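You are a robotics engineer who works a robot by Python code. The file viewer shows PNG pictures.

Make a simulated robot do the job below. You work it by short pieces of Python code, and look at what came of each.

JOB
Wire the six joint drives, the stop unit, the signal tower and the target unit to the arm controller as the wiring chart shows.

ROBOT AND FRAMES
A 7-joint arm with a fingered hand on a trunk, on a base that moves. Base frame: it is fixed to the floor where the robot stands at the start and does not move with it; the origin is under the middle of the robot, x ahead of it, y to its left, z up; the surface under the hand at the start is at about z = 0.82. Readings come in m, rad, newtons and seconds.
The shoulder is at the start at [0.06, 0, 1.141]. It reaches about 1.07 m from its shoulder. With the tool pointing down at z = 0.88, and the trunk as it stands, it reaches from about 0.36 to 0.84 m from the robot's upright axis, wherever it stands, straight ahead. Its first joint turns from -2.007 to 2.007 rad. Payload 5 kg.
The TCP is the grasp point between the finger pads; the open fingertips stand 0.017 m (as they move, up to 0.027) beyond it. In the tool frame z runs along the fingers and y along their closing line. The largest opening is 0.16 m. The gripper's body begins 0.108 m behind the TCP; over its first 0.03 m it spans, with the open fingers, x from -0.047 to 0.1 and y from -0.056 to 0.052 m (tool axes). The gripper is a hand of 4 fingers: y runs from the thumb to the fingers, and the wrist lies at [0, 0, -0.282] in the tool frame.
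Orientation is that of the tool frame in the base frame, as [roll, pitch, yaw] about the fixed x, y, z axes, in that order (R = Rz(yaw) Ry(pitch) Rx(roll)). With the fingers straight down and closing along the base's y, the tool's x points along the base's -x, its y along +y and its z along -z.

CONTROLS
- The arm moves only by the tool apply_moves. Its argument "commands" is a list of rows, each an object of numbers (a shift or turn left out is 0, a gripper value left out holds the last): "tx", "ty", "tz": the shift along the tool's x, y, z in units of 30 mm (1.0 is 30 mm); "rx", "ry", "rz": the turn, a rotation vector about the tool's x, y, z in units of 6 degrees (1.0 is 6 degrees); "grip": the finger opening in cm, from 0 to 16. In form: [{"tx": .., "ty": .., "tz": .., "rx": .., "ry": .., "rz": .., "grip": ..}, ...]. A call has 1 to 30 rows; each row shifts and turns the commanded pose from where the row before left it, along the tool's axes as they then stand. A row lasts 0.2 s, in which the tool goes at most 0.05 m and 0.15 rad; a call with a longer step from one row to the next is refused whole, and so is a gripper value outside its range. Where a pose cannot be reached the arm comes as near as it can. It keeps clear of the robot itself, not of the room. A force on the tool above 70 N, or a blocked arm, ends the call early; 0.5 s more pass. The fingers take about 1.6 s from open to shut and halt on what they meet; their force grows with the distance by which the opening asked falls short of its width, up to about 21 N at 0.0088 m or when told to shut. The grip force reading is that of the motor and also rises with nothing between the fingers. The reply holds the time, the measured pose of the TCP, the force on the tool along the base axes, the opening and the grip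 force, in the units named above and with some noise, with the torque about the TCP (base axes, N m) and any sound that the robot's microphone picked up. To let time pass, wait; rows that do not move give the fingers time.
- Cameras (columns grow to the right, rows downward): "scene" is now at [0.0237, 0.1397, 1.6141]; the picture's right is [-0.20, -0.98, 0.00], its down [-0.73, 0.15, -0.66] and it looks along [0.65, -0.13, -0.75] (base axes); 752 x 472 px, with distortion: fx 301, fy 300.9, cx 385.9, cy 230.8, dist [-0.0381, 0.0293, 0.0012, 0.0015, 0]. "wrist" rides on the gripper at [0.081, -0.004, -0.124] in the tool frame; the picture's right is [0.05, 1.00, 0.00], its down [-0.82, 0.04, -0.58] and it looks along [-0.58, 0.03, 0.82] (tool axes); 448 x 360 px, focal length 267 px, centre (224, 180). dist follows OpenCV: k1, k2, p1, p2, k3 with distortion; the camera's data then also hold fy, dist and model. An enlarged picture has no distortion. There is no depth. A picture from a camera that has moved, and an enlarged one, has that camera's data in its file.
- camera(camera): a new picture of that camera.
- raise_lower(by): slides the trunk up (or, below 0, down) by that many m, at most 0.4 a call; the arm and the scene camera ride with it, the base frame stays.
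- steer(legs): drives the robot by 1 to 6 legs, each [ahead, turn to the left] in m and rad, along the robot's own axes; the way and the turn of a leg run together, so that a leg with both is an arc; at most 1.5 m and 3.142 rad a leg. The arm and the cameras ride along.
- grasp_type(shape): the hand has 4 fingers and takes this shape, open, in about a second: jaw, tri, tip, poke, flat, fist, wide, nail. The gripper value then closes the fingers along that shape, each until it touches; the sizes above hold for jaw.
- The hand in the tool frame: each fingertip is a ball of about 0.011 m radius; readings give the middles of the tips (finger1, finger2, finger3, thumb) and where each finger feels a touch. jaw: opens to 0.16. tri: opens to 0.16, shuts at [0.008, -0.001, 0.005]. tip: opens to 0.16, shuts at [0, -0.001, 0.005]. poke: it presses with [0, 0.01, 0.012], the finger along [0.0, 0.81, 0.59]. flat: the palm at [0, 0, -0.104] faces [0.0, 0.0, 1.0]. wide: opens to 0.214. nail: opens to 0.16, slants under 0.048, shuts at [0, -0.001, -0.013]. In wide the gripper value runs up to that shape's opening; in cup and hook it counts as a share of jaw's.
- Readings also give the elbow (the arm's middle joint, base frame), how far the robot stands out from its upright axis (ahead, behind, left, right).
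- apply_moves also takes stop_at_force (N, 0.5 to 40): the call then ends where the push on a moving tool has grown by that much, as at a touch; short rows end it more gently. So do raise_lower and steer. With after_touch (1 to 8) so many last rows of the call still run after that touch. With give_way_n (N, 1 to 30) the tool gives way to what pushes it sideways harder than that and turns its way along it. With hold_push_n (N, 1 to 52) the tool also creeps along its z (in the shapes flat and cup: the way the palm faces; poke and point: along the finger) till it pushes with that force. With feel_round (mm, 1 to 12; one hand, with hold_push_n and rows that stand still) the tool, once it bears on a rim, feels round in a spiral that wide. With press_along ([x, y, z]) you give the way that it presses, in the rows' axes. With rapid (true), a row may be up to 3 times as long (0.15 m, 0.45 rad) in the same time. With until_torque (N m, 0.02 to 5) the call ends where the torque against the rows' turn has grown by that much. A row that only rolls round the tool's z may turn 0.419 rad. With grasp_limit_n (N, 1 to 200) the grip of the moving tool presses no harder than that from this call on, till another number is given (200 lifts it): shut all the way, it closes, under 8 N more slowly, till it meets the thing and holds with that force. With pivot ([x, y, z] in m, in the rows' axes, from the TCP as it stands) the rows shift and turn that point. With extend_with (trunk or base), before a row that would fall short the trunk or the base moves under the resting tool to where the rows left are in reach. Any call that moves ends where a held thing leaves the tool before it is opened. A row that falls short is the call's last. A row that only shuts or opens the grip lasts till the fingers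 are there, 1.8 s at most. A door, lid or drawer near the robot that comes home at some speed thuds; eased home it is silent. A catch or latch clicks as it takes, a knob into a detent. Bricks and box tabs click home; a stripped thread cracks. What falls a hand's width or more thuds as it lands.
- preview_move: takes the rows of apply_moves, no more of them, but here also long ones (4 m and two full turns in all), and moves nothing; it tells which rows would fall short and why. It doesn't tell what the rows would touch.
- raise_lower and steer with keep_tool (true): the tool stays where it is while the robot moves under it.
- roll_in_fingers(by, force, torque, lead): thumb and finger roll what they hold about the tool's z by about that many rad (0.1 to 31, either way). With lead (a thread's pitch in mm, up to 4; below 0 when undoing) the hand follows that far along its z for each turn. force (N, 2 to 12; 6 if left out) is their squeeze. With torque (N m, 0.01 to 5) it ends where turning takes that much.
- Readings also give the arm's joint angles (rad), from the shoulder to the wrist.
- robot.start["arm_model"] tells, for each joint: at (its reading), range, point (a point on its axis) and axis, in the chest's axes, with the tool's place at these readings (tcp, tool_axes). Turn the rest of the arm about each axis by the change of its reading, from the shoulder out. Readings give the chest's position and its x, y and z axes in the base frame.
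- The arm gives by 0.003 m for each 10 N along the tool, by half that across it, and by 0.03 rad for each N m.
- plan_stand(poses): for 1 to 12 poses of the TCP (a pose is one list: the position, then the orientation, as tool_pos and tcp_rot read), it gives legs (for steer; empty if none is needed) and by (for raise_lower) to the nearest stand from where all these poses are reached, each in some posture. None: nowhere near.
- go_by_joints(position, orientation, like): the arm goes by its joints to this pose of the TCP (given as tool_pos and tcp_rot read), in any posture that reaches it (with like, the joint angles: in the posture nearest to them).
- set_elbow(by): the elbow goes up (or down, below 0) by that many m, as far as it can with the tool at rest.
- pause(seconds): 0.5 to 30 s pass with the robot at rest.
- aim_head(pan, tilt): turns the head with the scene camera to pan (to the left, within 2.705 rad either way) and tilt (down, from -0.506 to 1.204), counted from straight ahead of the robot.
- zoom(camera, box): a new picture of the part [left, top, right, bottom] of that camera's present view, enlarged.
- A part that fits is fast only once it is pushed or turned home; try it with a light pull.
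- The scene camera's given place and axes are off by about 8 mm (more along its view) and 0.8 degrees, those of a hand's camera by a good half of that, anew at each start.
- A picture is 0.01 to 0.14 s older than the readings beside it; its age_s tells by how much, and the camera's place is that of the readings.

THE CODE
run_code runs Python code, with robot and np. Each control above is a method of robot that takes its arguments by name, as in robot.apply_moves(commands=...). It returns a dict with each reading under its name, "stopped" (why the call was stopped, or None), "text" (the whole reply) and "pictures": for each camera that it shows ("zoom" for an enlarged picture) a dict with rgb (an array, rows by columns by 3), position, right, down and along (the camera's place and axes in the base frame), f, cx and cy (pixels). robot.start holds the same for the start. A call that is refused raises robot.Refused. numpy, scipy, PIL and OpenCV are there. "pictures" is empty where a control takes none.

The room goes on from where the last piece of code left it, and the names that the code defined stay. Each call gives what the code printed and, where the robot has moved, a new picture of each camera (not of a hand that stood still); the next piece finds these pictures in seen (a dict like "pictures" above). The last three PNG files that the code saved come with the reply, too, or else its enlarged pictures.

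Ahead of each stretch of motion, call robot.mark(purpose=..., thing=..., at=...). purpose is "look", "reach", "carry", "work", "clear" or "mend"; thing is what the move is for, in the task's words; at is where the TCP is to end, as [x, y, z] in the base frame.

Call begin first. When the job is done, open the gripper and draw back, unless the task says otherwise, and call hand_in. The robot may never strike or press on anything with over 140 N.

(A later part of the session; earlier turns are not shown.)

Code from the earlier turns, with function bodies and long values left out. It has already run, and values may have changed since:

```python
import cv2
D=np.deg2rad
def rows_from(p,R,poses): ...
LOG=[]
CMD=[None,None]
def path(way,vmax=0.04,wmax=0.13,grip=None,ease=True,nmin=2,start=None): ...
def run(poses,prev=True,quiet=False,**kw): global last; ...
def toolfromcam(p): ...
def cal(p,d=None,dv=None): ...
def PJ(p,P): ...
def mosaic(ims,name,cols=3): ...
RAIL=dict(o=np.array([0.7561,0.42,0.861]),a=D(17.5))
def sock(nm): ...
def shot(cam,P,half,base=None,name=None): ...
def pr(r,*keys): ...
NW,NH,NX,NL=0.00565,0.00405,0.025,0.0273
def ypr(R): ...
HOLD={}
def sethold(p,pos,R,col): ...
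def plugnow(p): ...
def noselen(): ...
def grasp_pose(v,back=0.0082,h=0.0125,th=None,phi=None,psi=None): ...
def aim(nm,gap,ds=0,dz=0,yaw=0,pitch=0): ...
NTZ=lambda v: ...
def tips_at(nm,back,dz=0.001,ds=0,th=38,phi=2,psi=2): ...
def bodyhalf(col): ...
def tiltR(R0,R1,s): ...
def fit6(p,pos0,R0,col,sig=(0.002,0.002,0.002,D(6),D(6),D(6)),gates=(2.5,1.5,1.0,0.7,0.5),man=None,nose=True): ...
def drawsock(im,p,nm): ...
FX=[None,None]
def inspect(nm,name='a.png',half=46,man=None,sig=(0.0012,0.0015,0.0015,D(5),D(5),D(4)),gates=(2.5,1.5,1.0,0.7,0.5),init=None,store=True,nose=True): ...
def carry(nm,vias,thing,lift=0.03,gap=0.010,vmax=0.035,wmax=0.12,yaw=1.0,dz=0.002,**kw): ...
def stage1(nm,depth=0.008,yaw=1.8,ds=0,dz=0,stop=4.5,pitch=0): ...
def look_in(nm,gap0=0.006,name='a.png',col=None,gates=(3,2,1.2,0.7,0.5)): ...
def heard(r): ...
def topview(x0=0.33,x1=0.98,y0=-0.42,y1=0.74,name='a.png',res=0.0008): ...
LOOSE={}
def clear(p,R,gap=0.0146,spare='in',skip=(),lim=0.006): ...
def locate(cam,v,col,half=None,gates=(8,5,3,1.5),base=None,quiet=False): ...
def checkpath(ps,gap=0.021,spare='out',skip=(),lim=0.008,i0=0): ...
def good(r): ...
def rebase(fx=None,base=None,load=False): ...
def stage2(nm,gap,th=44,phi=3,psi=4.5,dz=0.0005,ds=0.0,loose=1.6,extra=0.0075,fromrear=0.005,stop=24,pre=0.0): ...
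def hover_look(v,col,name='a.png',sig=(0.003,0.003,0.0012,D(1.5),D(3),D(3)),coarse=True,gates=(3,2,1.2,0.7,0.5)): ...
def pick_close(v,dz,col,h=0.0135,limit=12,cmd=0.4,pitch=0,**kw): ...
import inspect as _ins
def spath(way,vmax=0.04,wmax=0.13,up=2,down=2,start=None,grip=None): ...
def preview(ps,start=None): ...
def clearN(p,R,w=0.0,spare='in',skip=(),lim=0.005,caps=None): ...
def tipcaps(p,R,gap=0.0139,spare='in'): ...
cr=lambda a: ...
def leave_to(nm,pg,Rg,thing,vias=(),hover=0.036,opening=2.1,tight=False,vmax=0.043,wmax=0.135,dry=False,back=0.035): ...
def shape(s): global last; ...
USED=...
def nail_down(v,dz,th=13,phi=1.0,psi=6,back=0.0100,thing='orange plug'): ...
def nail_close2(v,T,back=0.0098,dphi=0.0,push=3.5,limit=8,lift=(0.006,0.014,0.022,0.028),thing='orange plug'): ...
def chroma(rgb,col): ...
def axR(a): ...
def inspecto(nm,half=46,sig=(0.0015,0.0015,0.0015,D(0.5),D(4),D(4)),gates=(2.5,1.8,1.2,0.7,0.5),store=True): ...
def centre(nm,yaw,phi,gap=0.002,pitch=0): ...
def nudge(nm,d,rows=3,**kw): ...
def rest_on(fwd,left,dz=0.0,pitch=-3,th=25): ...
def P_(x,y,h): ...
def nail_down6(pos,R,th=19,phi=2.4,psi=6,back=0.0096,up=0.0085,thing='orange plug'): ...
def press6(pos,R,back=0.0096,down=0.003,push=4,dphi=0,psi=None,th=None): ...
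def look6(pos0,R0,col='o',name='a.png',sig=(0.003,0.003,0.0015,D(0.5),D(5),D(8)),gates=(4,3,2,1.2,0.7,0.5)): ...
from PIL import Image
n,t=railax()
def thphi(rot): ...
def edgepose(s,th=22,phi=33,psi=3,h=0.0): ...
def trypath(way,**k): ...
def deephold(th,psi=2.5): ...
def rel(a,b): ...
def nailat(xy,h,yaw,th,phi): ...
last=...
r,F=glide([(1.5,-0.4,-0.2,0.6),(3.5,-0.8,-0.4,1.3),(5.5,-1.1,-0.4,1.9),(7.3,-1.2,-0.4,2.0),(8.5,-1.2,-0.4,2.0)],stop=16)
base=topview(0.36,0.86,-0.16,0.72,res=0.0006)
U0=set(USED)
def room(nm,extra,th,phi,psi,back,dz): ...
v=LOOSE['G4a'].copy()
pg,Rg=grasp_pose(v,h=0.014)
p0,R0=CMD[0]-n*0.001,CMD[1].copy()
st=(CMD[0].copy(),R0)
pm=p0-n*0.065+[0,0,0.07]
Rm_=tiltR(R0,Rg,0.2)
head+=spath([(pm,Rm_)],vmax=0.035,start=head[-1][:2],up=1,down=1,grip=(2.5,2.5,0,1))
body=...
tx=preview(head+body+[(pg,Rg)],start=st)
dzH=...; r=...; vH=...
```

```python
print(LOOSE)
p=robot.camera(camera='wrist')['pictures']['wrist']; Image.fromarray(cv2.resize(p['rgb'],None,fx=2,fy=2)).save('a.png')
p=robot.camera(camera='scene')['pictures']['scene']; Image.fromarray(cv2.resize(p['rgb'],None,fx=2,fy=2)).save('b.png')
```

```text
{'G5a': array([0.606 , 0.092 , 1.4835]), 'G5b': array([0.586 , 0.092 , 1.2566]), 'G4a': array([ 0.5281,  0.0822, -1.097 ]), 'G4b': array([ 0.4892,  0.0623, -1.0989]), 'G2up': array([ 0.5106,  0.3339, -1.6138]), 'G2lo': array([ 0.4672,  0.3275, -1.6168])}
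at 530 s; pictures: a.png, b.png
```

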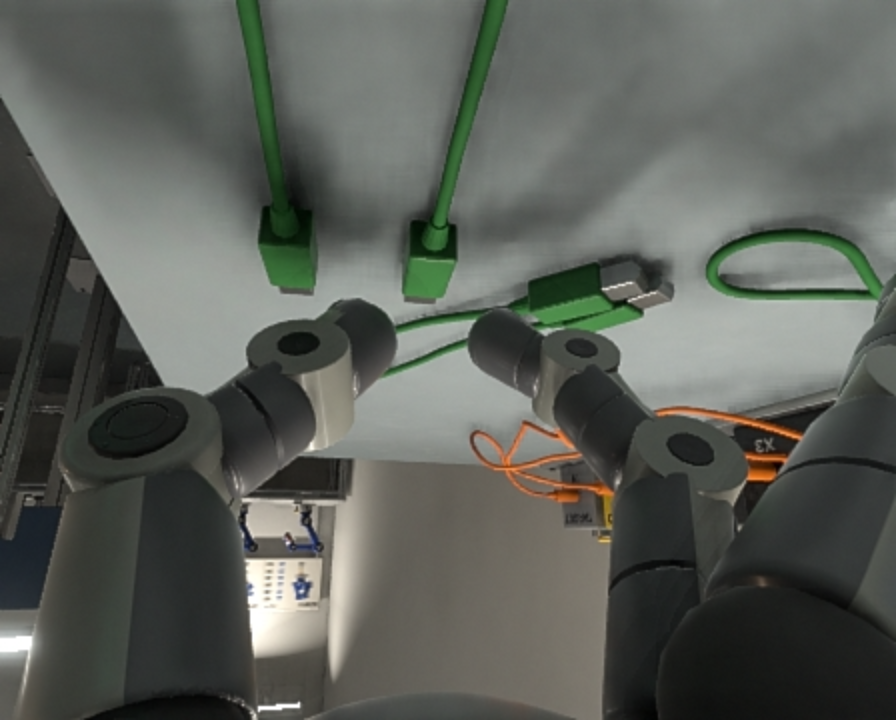

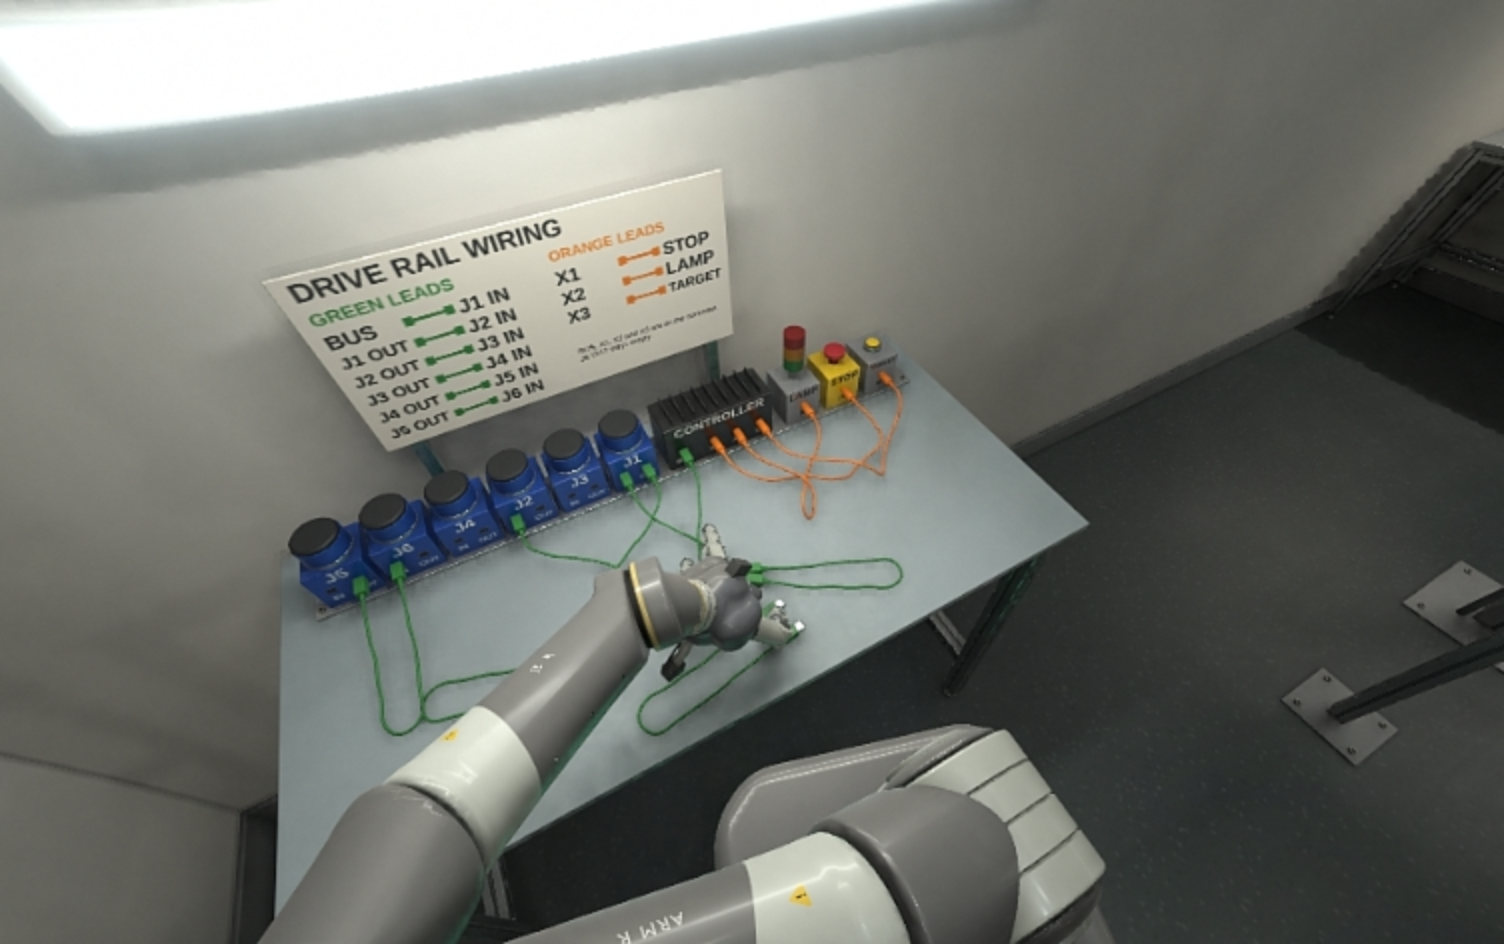

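```python
rebase(); p0,R0=CMD[0].copy(),CMD[1].copy()
pg,Rg=grasp_pose(vH,h=0.0135+dzH,back=0.008)
print(clear(pg,Rg,0.021,'out',['G4a'],0.004))
p1,R1=tips_at('J2OUT',0.04,th=36,phi=1.4,psi=5.5)
p2,R2=tips_at('J2OUT',0.018,th=42,phi=9,psi=1.5)
way=[(pg,Rg),(pg+[0,0,0.04],Rg),(np.array([0.58,0.22,0.94]),tiltR(Rg,R1,0.5)),(p1-n*0.03+[0,0,0.01],R1),(p1,R1),(p2,R2)]
ps=path(way,vmax=0.04)
print(len(ps), robot.preview_move(commands=rows_from(p0,R0,ps[:30]))['text'])
for nm in ['J2OUT','J3IN']: print(nm,sock(nm))
```

```text
[('thumb', 'G4b', np.float64(-3.8))]
17 every row is in reach
fingertips at the last pose, as now bent (base frame): [[0.653, 0.493, 0.879], [0.729, 0.415, 0.871], [0.695, 0.508, 0.919], [0.746, 0.374, 0.867]]
J2OUT [0.7513 0.4014 0.868 ]
J3IN [0.7661 0.3539 0.868 ]
at 530 s; pictures: scene, wrist
```

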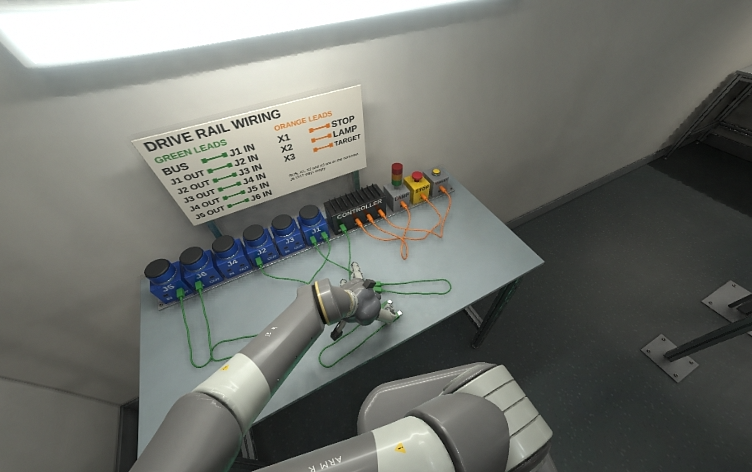

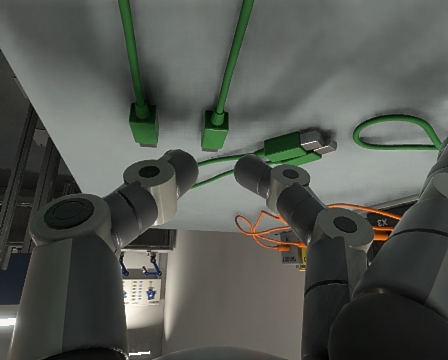

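```python
for gap in (0.021,0.0175,0.0146):
  for th in (36,40):
    pg,Rg=grasp_pose(vH,h=0.0135+dzH,back=0.008,th=th)
    print(gap,th,clear(pg,Rg,gap,'out',['G4a'],0.004),clearN(pg,Rg,skip=['G4a'],lim=0.004,caps=tipcaps(pg,Rg,gap,'out')))
print(last['fingertips'],last['gripper_width'])
```

```text
0.021 36 [('thumb', 'G4b', np.float64(-3.8))] [('finger', 'bench', 2.5), ('thumb', 'bench', 0.8), ('f1', 'bench', 3.9)]
0.021 40 [('thumb', 'G4b', np.float64(-4.1))] [('finger', 'bench', 2.5), ('thumb', 'bench', 0.8), ('f1', 'bench', 1.3)]
0.0175 36 [('thumb', 'G4b', np.float64(-2.4))] [('finger', 'bench', 2.5), ('thumb', 'bench', 0.9), ('f1', 'bench', 3.9)]
0.0175 40 [('thumb', 'G4b', np.float64(-2.7))] [('finger', 'bench', 2.5), ('thumb', 'bench', 0.8), ('f1', 'bench', 1.3)]
0.0146 36 [('thumb', 'G4b', np.float64(-1.2))] [('finger', 'bench', 2.4), ('thumb', 'bench', 0.9), ('f1', 'bench', 3.9)]
0.0146 40 [('thumb', 'G4b', np.float64(-1.5))] [('finger', 'bench', 2.5), ('thumb', 'bench', 0.9), ('f1', 'bench', 1.3)]
[[0.0301, 0.1239, -0.0148], [-0.0002, 0.0208, 0.0062], [-0.0304, 0.1246, -0.0154], [-0.0001, -0.0229, 0.0039]] 0.0207
at 530 s; pictures: none, as the robot has not moved
```

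```python
lf=np.array([-np.sin(vH[2]),np.cos(vH[2])]); v2=vH.copy(); v2[:2]+=lf*0.001
robot.mark(purpose='reach',thing='first plug of the green lead for J2 OUT',at=[float(x) for x in grasp_pose(v2,h=0.0138)[0]])
r=pick_close(v2,dzH+0.0002,'g',back=0.008)
print(good(r))
```

```text
clock: 532.5 | tool_pos: [0.521, 0.0932, 0.839] | tcp_rot: [3.126, 0.626, 2.145] | contact_force: [-1.0, -0.4, 4.7] | mean force: [-2.08, -1.32, 6.91] | torque: [0.01, 0.02, -0.01] | gripper_width: 0.0108 | grip_force: 12.1 | fingertips: [[0.03, 0.1155, -0.0072], [0.0001, 0.0128, 0.0052], [-0.0308, 0.1135, -0.0058], [-0.0003, -0.0191, 0.0042]] | touch: [[0.036, 0.1149, 0.0011], [0.0008, 0.0068, 0.0061], -, [0.0032, -0.0131, 0.0114]] | joint angles: [-1.812, 1.145, -1.155, 2.421, -2.011, -0.557, 2.641] | 
fit6 shift [ 1.  -1.5 -0.6] [-0.4  0.7  0.5] sd [0.7 0.1 0.3] [0.6 0.3 0.3] rms 0.06
ypr [-59.7  -0.7   2.6] tips in plug frame [array([-46.7, 115.3,  -4.3]), array([-9.8, 14.8,  7. ]), array([  2.9, 117.2,  30.9]), array([ -8.3, -17.1,   9.1])]
True
at 532 s; pictures: scene, wrist, b.png
```

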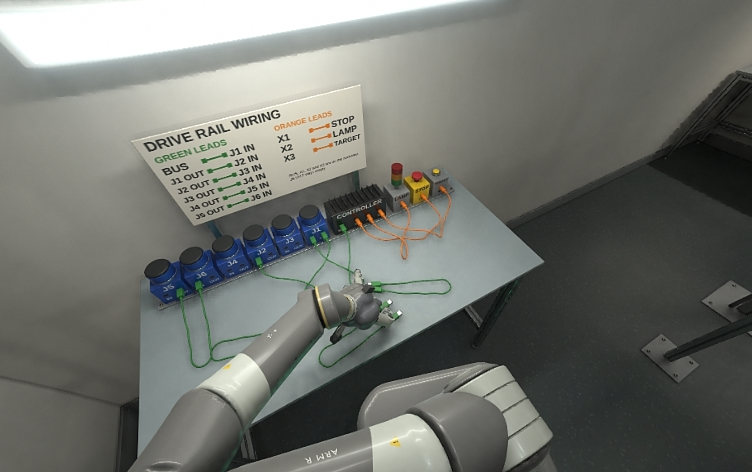

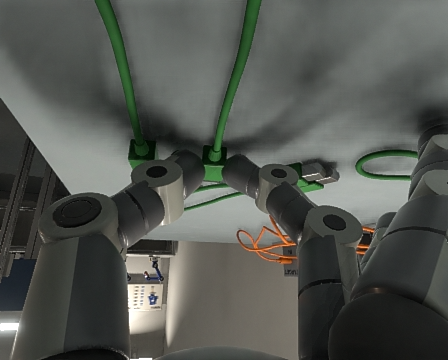

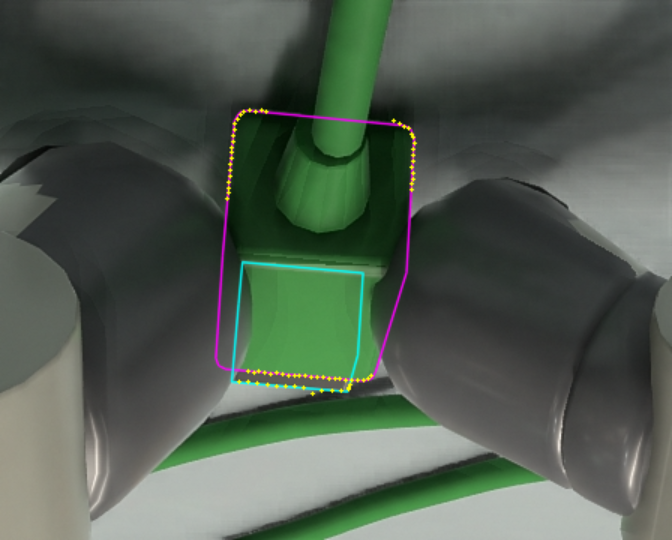

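```python
LOOSE.pop('G4a')
r=carry('J2OUT',[((0.585,0.21,0.925),0.5)],'green plug',gap=0.011)
if not r['stopped']: inspect('J2OUT')
```

```text
clock: 536.8 | tool_pos: [0.7059, 0.3889, 0.8832] | tcp_rot: [-3.108, 0.645, -2.749] | contact_force: [0.3, 0.2, 0.6] | torque: [-0.01, -0.02, -0.04] | gripper_width: 0.0098 | grip_force: 5.2 | fingertips: [[0.0296, 0.0949, 0.004], [0.0004, 0.0139, 0.0051], [-0.0295, 0.0949, 0.0052], [-0.0003, -0.0191, 0.0042]] | touch: [-, [0.0015, 0.006, 0.0065], -, [0.0007, -0.0092, 0.0074]] | joint angles: [-1.047, 0.682, -0.382, 1.965, -2.482, 0.082, 1.295] | 
fix: 21 labels 3 sockets ntz [-3.51 -1.28  0.92] deg [-0.08  0.   -0.02] rms [0.1  0.17] sock res [[-0.18, -0.09], [-0.03, -0.12], [0.08, -0.4]]
fit6 shift [ 1.5  0.3 -1.5] [-4.  -2.3 -1.4] sd [0.8 0.1 0.4] [0.7 0.4 0.3] rms 0.09
ypr [-0.4  2.8 -3.5] tip-sock n,t,z [-9.55 -1.14  5.16]
tips in plug frame [array([-42.6,  94. ,  -2.6]), array([-11.7,  14.6,   9.9]), array([ 6.7, 96.6, 29.9]), array([ -9. , -18.3,   9.7])] f3 to face -30.63
at 537 s; pictures: scene, wrist, a.png
```

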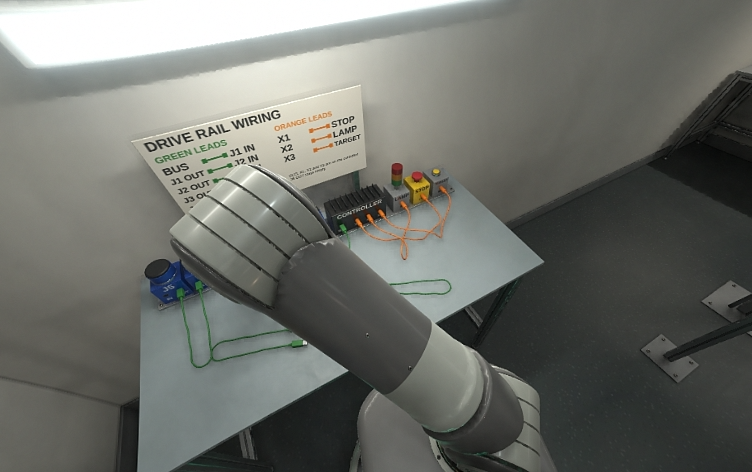

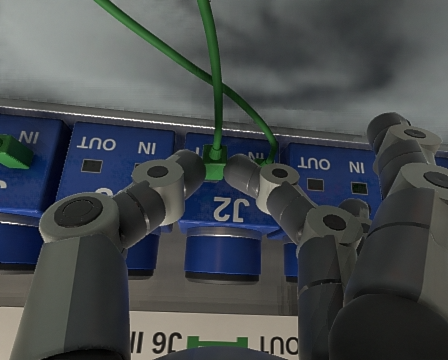

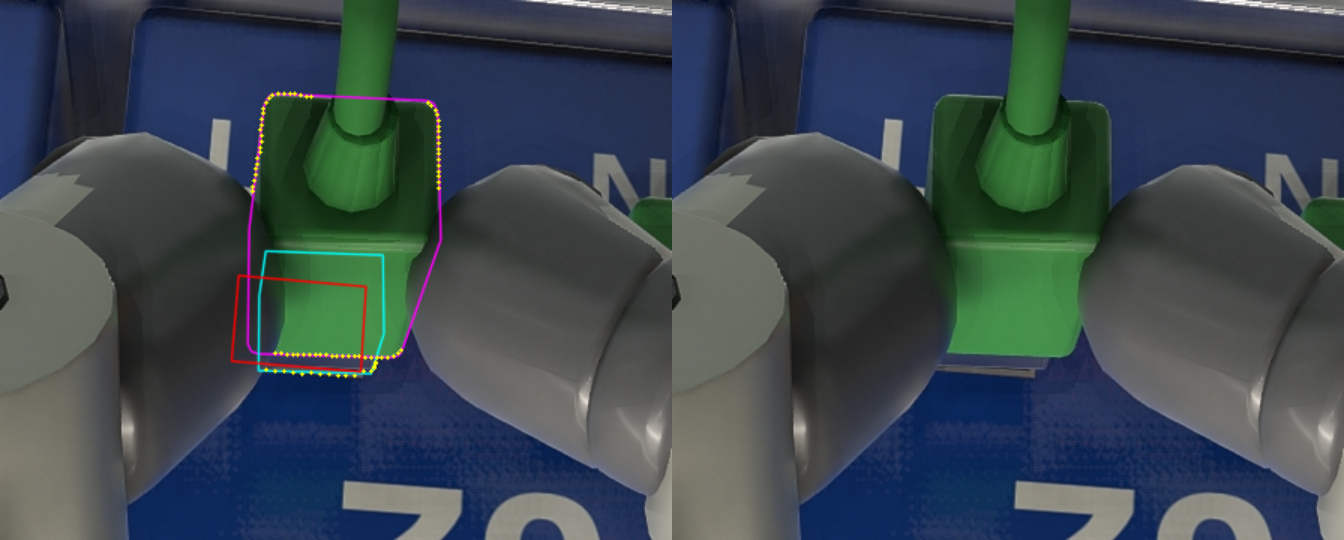

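```python
for i in [10,11,12,25,26,33,34,41,42,49,50,56,57,236]:
    L=LOG[i]; print(i,L['clock'],L['tool_pos'],L['gripper_width'],L['grip_force'],L['fingertips'][1],L['fingertips'][3],[l for l in L['text'].split('\n') if 'touch' in l][:1])
fx,base=FX
pH=fx(shot('wrist',sock('J2OUT')-n*0.008+[0,0,0.005],22,base))
Image.fromarray(cv2.resize(pH['rgb'],None,fx=2,fy=2)).save('a.png')
```

```text
10 26.4 [0.631, 0.2596, 0.8599] 0.0116 6.1 [0.0, 0.0159, 0.0061] [0.0, -0.0185, 0.0041] ['touch: [-, [0.0001, 0.0065, 0.006], -, [0.0006, -0.0073, 0.0051]]']
11 30.3 [0.777, 0.1555, 0.8758] 0.0105 5.2 [0.0, 0.0159, 0.0061] [0.0, -0.0185, 0.0041] ['touch: [-, [0.0008, 0.007, 0.0058], -, [0.0006, -0.0087, 0.0072]]']
12 31.7 [0.7864, 0.155, 0.8779] 0.0111 5.0 [0.0, 0.0159, 0.0061] [0.0, -0.0185, 0.0041] ['touch: [-, [0.0015, 0.0071, 0.0058], -, [0.001, -0.0071, 0.0068]]']
25 61.3 [0.7457, 0.2561, 0.8775] 0.0106 5.5 [-0.0001, 0.0147, 0.0057] [-0.0005, -0.0188, 0.0043] ['touch: [-, [0.0009, 0.007, 0.0071], -, [0.0013, -0.0083, 0.0067]]']
26 63.4 [0.7644, 0.2583, 0.8794] 0.0104 9.9 [0.0, 0.0142, 0.0056] [-0.0005, -0.0188, 0.0043] ['touch: [-, [0.0008, 0.0065, 0.0061], -, [0.0025, -0.0075, 0.0075]]']
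33 80.1 [0.761, 0.2209, 0.8782] 0.011 5.1 [-0.0005, 0.0146, 0.0062] [0.0004, -0.0181, 0.0032] ['touch: [-, [0.0009, 0.0067, 0.0072], -, [0.0008, -0.0078, 0.0061]]']
34 82.6 [0.7746, 0.2228, 0.8773] 0.0099 9.5 [0.0002, 0.0141, 0.0061] [0.0004, -0.0181, 0.0032] ['touch: [-, [0.0013, 0.0068, 0.0066], -, [0.0013, -0.0079, 0.0067]]']
41 101.1 [0.6951, 0.426, 0.8814] 0.0097 5.8 [0.0003, 0.0131, 0.0063] [0.0002, -0.0193, 0.0037] ['touch: [-, [0.0005, 0.0049, 0.0071], -, [0.0013, -0.0099, 0.0066]]']
42 103.0 [0.7121, 0.4291, 0.8782] 0.0101 12.2 [0.0003, 0.0131, 0.0063] [0.0007, -0.0196, 0.0033] ['touch: [-, [0.0011, 0.0056, 0.0061], -, [0.0014, -0.0097, 0.006]]']
49 117.9 [0.6422, 0.5897, 0.8766] 0.0109 5.5 [-0.0001, 0.0139, 0.0057] [0.0001, -0.0193, 0.0045] ['touch: [-, [0.0007, 0.006, 0.0057], -, [-0.0005, -0.0088, 0.0054]]']
50 119.8 [0.6606, 0.5949, 0.8771] 0.0106 11.9 [0.0001, 0.0142, 0.0062] [0.0001, -0.0193, 0.0045] ['touch: [-, [0.0011, 0.0071, 0.006], -, [-0.0005, -0.0093, 0.0043]]']
56 130.2 [0.6277, 0.6411, 0.8809] 0.0105 5.6 [-0.0002, 0.0137, 0.0058] [0.0, -0.0188, 0.0039] ['touch: [-, [0.0014, 0.0063, 0.0077], -, [0.0005, -0.0091, 0.0065]]']
57 132.1 [0.6455, 0.6474, 0.8775] 0.0113 11.8 [-0.0002, 0.0137, 0.0058] [0.0, -0.0188, 0.0039] ['touch: [-, [0.0024, 0.0058, 0.0064], -, [0.0007, -0.0094, 0.0067]]']
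236 536.8 [0.7059, 0.3889, 0.8832] 0.0098 5.2 [0.0004, 0.0139, 0.0051] [-0.0003, -0.0191, 0.0042] ['touch: [-, [0.0015, 0.006, 0.0065], -, [0.0007, -0.0092, 0.0074]]']
at 537 s; pictures: a.png
```

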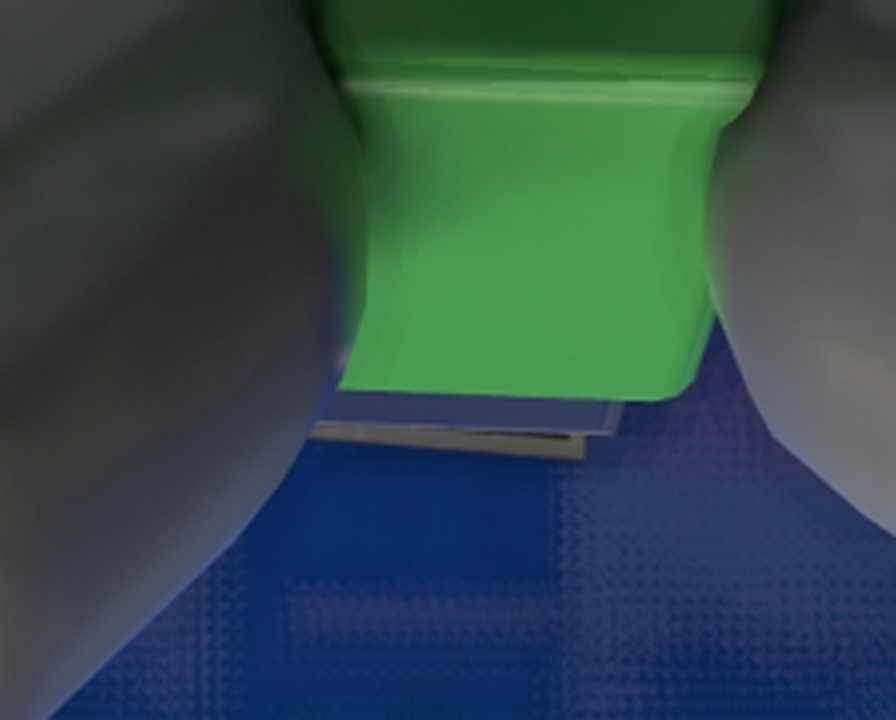

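```python
print(noselen(), bodyhalf('g'))
```

```text
0.0273 0.01369861754460588
at 537 s; pictures: none, as the robot has not moved
```

```python
def rayof(p,uv):
    pc=cal(p); return pc['position'], pc['along']+pc['right']*(uv[0]-pc['cx'])/pc['f']+pc['down']*(uv[1]-pc['cy'])/pc['f']
pZ=pH
def refit(nm,corner,pZ,side=1,name='a.png'):
    fx,base=FX; b2=fx(base); pT,RT=toolfromcam(b2); pos0,R0=plugnow(b2); col=HOLD['col']
    pW=fx(shot('wrist',(2*pos0+sock(nm))/3,46,base)); o,d=rayof(pZ,corner); uv=PJ(cal(pW),o+d*0.17)
    pos,R,im=fit6(pW,pos0,R0,col,(0.002,0.002,0.002,D(5),D(5),D(4)),(1.5,1.0,0.7,0.5),[((NX,side*NW,NH),uv)],False); tip=pos+R[:,0]*noselen()
    print('ypr',(ypr(R)-[np.degrees(RAIL['a']),0,0]).round(1),'tip-sock n,t,z',NTZ(tip-sock(nm)))
    print('tips in plug frame',[(R.T@(pT+RT@np.array(t)-pos)*1000).round(1) for t in last['fingertips']])
    drawsock(im,pW,nm); mosaic([cv2.resize(im,None,fx=1.5,fy=1.5),cv2.resize(pW['rgb'],None,fx=1.5,fy=1.5)],name,2)
    return pW,pos,R
pW,pos,R=refit('J2OUT',(306.5,217.3),pZ)
```

```text
fit6 shift [-1.2 -0.2  0.6] [0.4 1.3 0.5] sd [0.9 0.1 0.4] [0.7 0.5 0.3] rms 0.07
ypr [ 0.   1.4 -3.1] tip-sock n,t,z [-10.75  -1.22   5.02]
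tips in plug frame [array([-40.5,  94.5,  -4.8]), array([-10.5,  14.9,   9. ]), array([ 8. , 96.9, 28.9]), array([ -8.2, -18. ,   9.1])]
at 537 s; pictures: a.png
```

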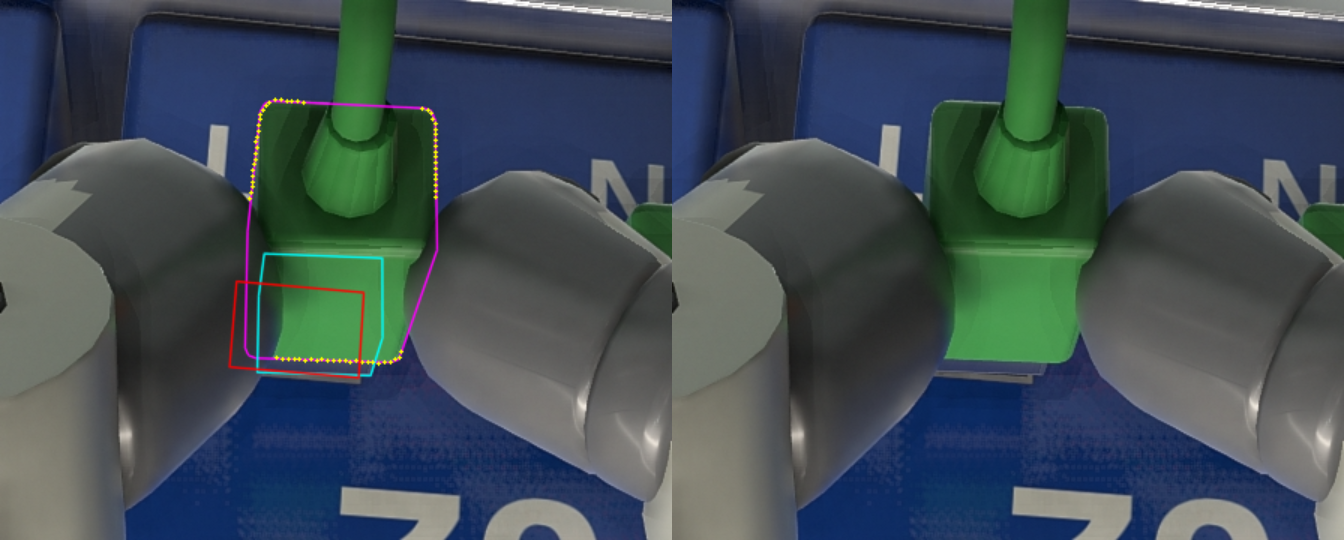

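```python
def onface(p,uv,nm,off=0):
    o,d=rayof(p,uv); S=sock(nm)-n*off; s=((S-o)@n)/(d@n); return NTZ(o+d*s-sock(nm))
print(onface(pZ,(292.5,229.5),'J2OUT'),onface(pZ,(284,218.5),'J2OUT'))
fx,base=FX; ims=[]
for nm in ['J4OUT','J3OUT']:
    q=fx(shot('wrist',sock(nm),22,base)); im=q['rgb'].copy(); drawsock(im,q,nm); ims.append(cv2.resize(im,None,fx=1.5,fy=1.5))
mosaic(ims,'a.png',2)
```

```text
[-0.   -7.2   5.54] [ 0.   -6.49  4.71]
at 537 s; pictures: a.png
```

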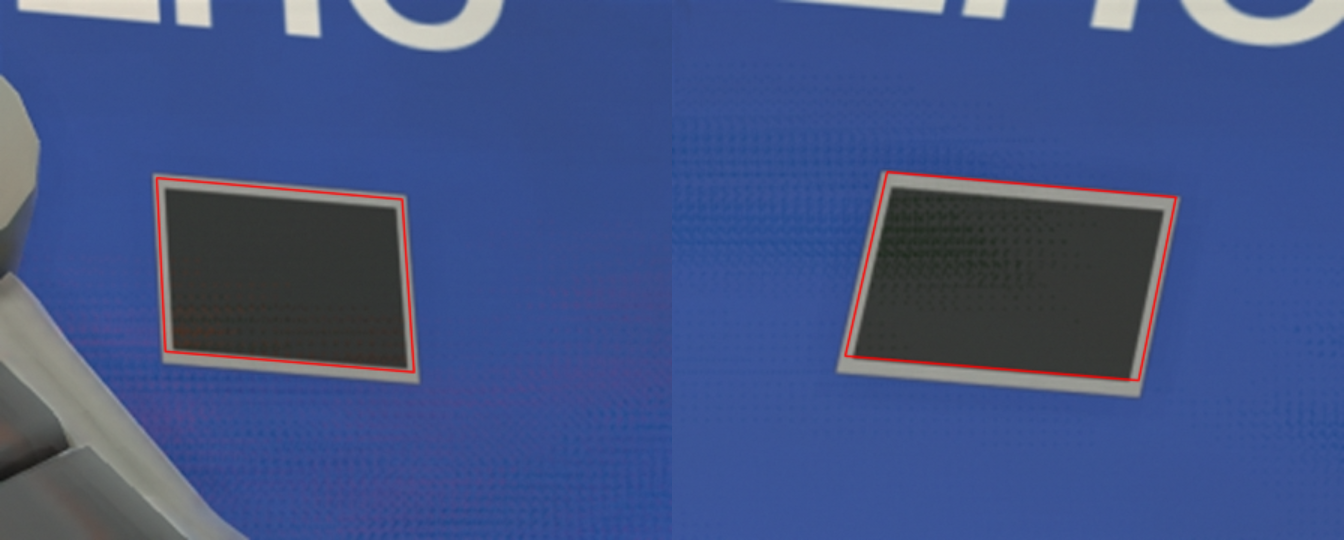

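```python
sethold(pW,pos,R,'g')
p1,R1=aim('J2OUT',-0.006,dz=0.0006,yaw=1.5)
print(clear(p1,R1,0.0105,'in',['J2OUT'],0.004), clearN(p1,R1,skip=['J2OUT'],lim=0.004,caps=tipcaps(p1,R1,0.0105,'in')))
r=stage1('J2OUT',depth=0.008,dz=0.0006,yaw=1.5,stop=7.5)
x,pos,R=look_in('J2OUT')
```

```text
[] []
clock: 538.7 | tool_pos: [0.7237, 0.3887, 0.8797] | tcp_rot: [3.101, 0.617, -2.765] | contact_force: [-3.3, -1.0, -0.4] | torque: [0.0, 0.03, 0.0] | gripper_width: 0.0106 | grip_force: 12.2 | fingertips: [[0.0299, 0.0961, 0.0039], [0.0004, 0.0139, 0.0051], [-0.0306, 0.095, 0.0039], [0.0003, -0.0176, 0.0037]] | touch: [-, [0.001, 0.0059, 0.0065], -, [0.0009, -0.0083, 0.0062]] | joint angles: [-0.834, 0.675, -0.197, 1.915, -2.424, 0.058, 1.141] | 
fix: 17 labels 3 sockets ntz [-2.13 -0.82  0.89] deg [ 0.12  0.07 -0.11] rms [0.11 0.16] sock res [[-0.18, -0.04], [-0.04, -0.11], [0.09, -0.35]]
tips to socket [array([-64.6, -93.4,  -3.6]), array([-31.8, -13.5,   9.9]), array([-15.3, -96. ,  31.5]), array([-29.5,  17.9,  10.1])]
J2OUT gap mm 7.2 (sd 1.1) yaw,pitch,roll [ 2.1 -0.2  0.2] ds,dz [0.1 0.7] rms 0.07
by the hold: gap 7.2 tip [6.36 0.3  0.67]
at 539 s; pictures: scene, wrist, a.png
```

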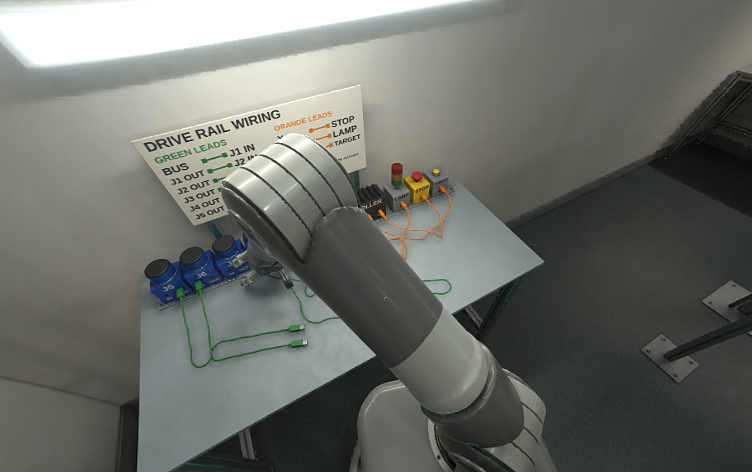

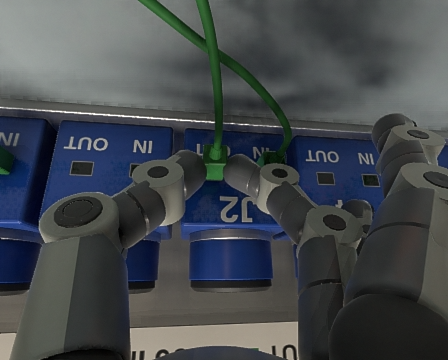

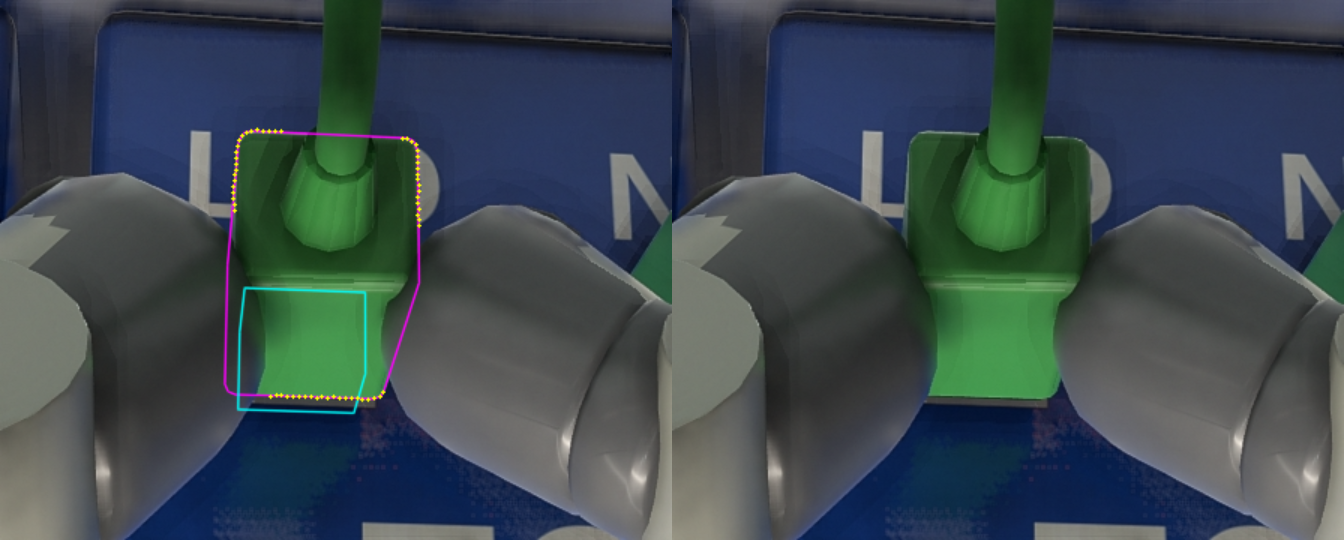

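```python
r=stage2('J2OUT',x[0] if x[0]<0.1 else x[0]/1000,th=42,phi=9,psi=1.5,dz=0.002,fromrear=0.0045)
x,pos,R=look_in('J2OUT',gap0=0.001,gates=(2,1.2,0.7))
```

```text
near: [('finger', 'J2IN', np.float64(1.9))] [('finger', 'J2IN', np.float64(-0.3))]
clock: 541.1 | tool_pos: [0.7239, 0.3911, 0.8713] | tcp_rot: [2.991, 0.731, -2.809] | contact_force: [-0.1, 0.0, 0.0] | mean force: [0.05, -0.01, 0.42] | torque: [-0.04, 0.03, 0.01] | gripper_width: 0.0123 | grip_force: 21.1 | fingertips: [[0.03, 0.121, -0.0117], [0.0004, 0.0131, 0.0066], [-0.0295, 0.1217, -0.0119], [-0.0002, -0.0203, 0.0045]] | touch: [-, [0.0007, 0.0048, 0.0053], -, [-0.0004, -0.0102, 0.0054]] | joint angles: [-0.44, 0.703, 0.237, 2.005, -2.761, 0.398, 1.126] | 
clock: 542.5 | tool_pos: [0.7312, 0.3919, 0.8718] | tcp_rot: [2.989, 0.724, -2.807] | contact_force: [-15.1, -7.6, 3.7] | torque: [0.07, 0.07, 0.07] | gripper_width: 0.0118 | grip_force: 21.3 | fingertips: [[0.0295, 0.0961, 0.0045], [0.0004, 0.0132, 0.0053], [-0.0299, 0.0953, 0.0054], [-0.0003, -0.019, 0.0028]] | touch: [-, [0.0002, 0.011, 0.0032], -, [-0.0003, -0.0086, 0.0051]] | joint angles: [-0.358, 0.73, 0.326, 1.974, -2.655, 0.394, 0.965] | heard: snap | 
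went [7.21 1.41 0.5 ] force ntz [-16.6797   2.7494   3.7   ] ['heard: snap']
pull: went [-2.45 -0.55  0.6 ] force ntz [ 3.2094  0.7935 -0.5   ] [3.22, 0.59, 0.54] [] None
fix: 17 labels 2 sockets ntz [-1.21 -1.25  0.76] deg [0.18 0.04 0.04] rms [0.07 0.2 ] sock res [[-0.15, -0.27], [0.02, -0.44]]
tips to socket [array([-58.6, -93.3,  -6.2]), array([-24.7, -13.1,   2.5]), array([-13.3, -94.6,  32.6]), array([-21.8,  19.3,   0.3])]
J2OUT gap mm -1.3 (sd 1.1) yaw,pitch,roll [3.4 1.5 0.7] ds,dz [0.1 0. ] rms 0.08
by the hold: gap -0.4 tip [13.88 -1.64 -3.21]
at 544 s; pictures: scene, wrist, a.png
```

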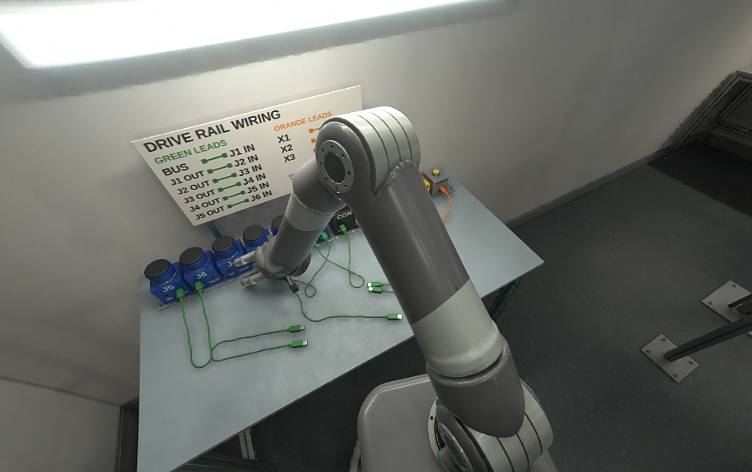

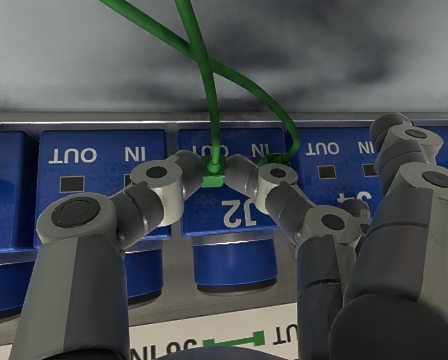

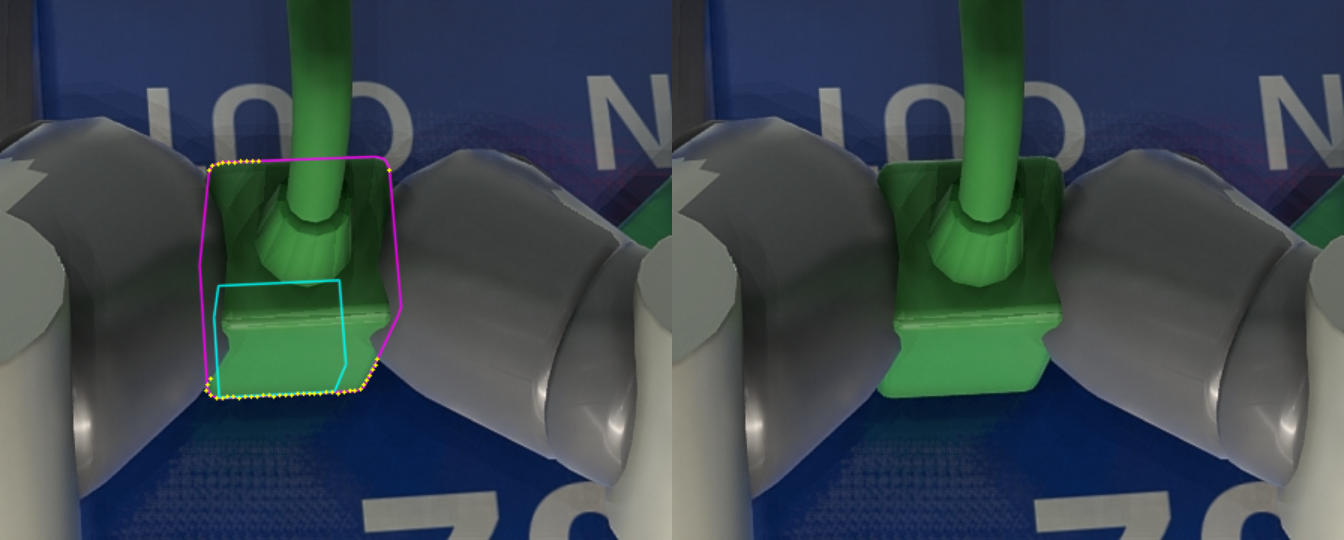

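```python
base=topview(0.38,0.80,-0.05,0.45,res=0.0005)
```

```text
at 544 s; pictures: a.png
```

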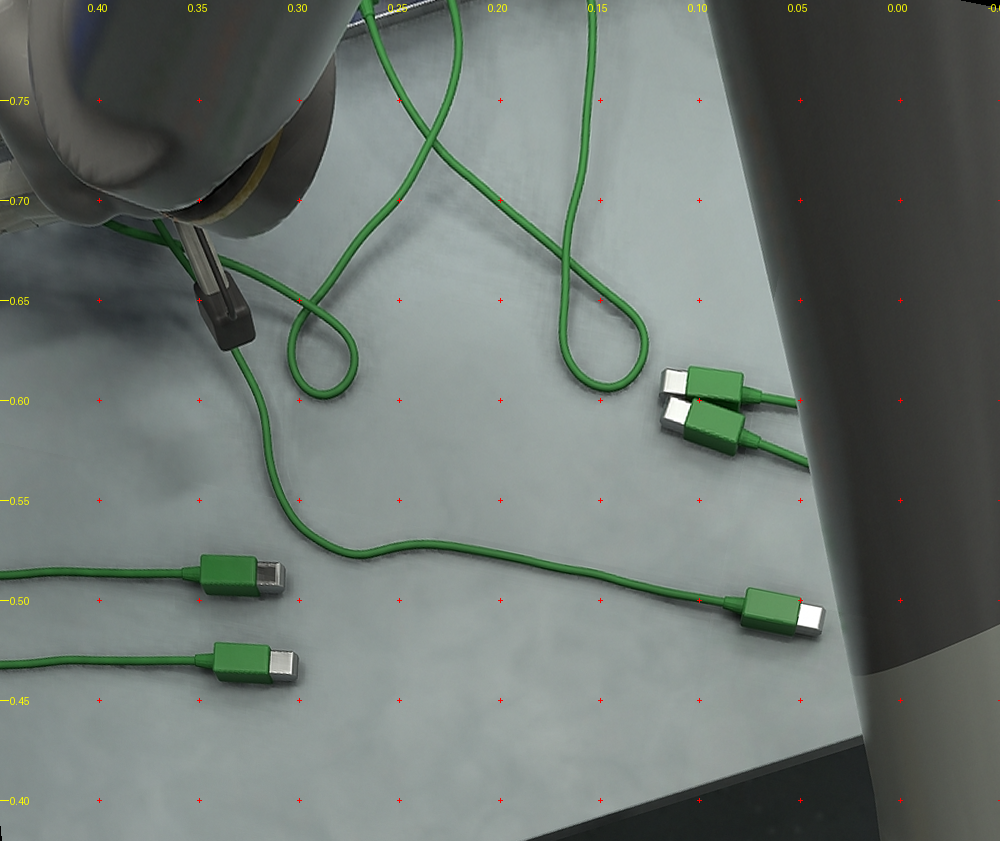

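```python
v,im,p=locate('scene',[0.494,0.064,D(-100)],'g',base=base); LOOSE['G4b']=v
for k,g in (('G2up',[0.511,0.334,D(-92.5)]),('G2lo',[0.467,0.3275,D(-92.6)])):
    LOOSE[k]=locate('scene',g,'g',base=base)[0]
import types
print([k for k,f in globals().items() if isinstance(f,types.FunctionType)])
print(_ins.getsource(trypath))
print(robot.start['arm_model'])
print(last['text'])
```

```text
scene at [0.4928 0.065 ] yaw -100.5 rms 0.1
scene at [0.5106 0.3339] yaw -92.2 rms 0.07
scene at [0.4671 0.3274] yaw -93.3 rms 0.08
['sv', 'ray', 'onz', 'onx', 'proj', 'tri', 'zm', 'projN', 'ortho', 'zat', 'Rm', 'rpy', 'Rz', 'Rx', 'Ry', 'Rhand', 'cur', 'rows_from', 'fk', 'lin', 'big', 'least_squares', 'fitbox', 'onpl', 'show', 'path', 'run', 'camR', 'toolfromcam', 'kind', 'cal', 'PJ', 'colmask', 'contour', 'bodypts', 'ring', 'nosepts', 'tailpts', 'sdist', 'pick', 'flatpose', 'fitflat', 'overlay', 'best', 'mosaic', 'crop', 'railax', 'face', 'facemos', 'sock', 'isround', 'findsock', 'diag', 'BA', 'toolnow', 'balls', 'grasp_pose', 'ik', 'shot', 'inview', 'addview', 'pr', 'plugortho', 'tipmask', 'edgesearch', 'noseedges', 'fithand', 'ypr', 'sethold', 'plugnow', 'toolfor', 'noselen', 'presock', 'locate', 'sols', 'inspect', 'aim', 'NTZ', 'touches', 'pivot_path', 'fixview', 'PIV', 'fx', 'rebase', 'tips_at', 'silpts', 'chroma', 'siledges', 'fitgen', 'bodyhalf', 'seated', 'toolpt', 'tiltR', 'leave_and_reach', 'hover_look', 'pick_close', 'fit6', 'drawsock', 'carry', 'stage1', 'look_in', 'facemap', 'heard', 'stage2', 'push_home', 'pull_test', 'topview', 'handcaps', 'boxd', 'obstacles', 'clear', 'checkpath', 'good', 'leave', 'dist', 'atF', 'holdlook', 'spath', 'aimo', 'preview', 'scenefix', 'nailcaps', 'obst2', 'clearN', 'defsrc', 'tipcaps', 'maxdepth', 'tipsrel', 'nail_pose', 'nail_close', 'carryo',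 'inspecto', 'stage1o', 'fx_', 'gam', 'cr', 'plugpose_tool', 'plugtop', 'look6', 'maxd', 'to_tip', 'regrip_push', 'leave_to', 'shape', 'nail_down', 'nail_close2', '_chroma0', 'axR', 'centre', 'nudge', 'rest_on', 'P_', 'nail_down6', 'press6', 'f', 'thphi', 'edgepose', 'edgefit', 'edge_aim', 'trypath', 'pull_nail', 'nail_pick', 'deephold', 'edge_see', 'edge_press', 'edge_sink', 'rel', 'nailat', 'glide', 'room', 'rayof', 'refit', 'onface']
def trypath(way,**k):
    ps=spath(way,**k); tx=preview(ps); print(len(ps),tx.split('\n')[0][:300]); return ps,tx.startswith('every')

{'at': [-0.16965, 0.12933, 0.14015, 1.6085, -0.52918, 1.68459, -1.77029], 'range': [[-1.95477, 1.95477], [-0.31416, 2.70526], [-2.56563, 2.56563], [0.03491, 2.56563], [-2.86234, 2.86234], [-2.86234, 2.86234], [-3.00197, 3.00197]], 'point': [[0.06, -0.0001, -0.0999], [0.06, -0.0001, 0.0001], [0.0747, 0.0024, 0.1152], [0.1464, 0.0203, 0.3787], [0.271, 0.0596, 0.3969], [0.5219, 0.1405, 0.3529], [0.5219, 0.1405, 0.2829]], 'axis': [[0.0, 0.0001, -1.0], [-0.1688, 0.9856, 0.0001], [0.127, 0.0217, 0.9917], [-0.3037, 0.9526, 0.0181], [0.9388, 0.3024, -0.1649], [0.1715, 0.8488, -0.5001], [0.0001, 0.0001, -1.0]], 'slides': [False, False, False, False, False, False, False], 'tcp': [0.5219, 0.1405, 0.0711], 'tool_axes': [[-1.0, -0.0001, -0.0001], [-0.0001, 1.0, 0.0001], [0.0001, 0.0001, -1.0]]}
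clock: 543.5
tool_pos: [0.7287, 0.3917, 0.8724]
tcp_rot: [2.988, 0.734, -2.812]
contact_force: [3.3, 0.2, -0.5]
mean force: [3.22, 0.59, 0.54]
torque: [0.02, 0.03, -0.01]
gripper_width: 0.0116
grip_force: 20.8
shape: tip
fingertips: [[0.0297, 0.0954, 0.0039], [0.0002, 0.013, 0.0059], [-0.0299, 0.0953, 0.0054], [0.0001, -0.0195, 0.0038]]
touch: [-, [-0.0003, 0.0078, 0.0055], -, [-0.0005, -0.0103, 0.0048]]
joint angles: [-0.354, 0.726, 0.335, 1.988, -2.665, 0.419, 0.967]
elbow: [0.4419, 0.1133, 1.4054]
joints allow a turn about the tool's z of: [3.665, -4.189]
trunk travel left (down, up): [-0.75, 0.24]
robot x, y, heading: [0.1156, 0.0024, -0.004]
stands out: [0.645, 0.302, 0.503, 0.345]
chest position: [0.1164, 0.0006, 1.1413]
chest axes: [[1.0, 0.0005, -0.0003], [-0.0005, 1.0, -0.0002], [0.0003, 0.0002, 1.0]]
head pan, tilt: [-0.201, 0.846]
at 544 s; pictures: 2427_zoom.png, 2428_zoom.png, 2429_zoom.png
```

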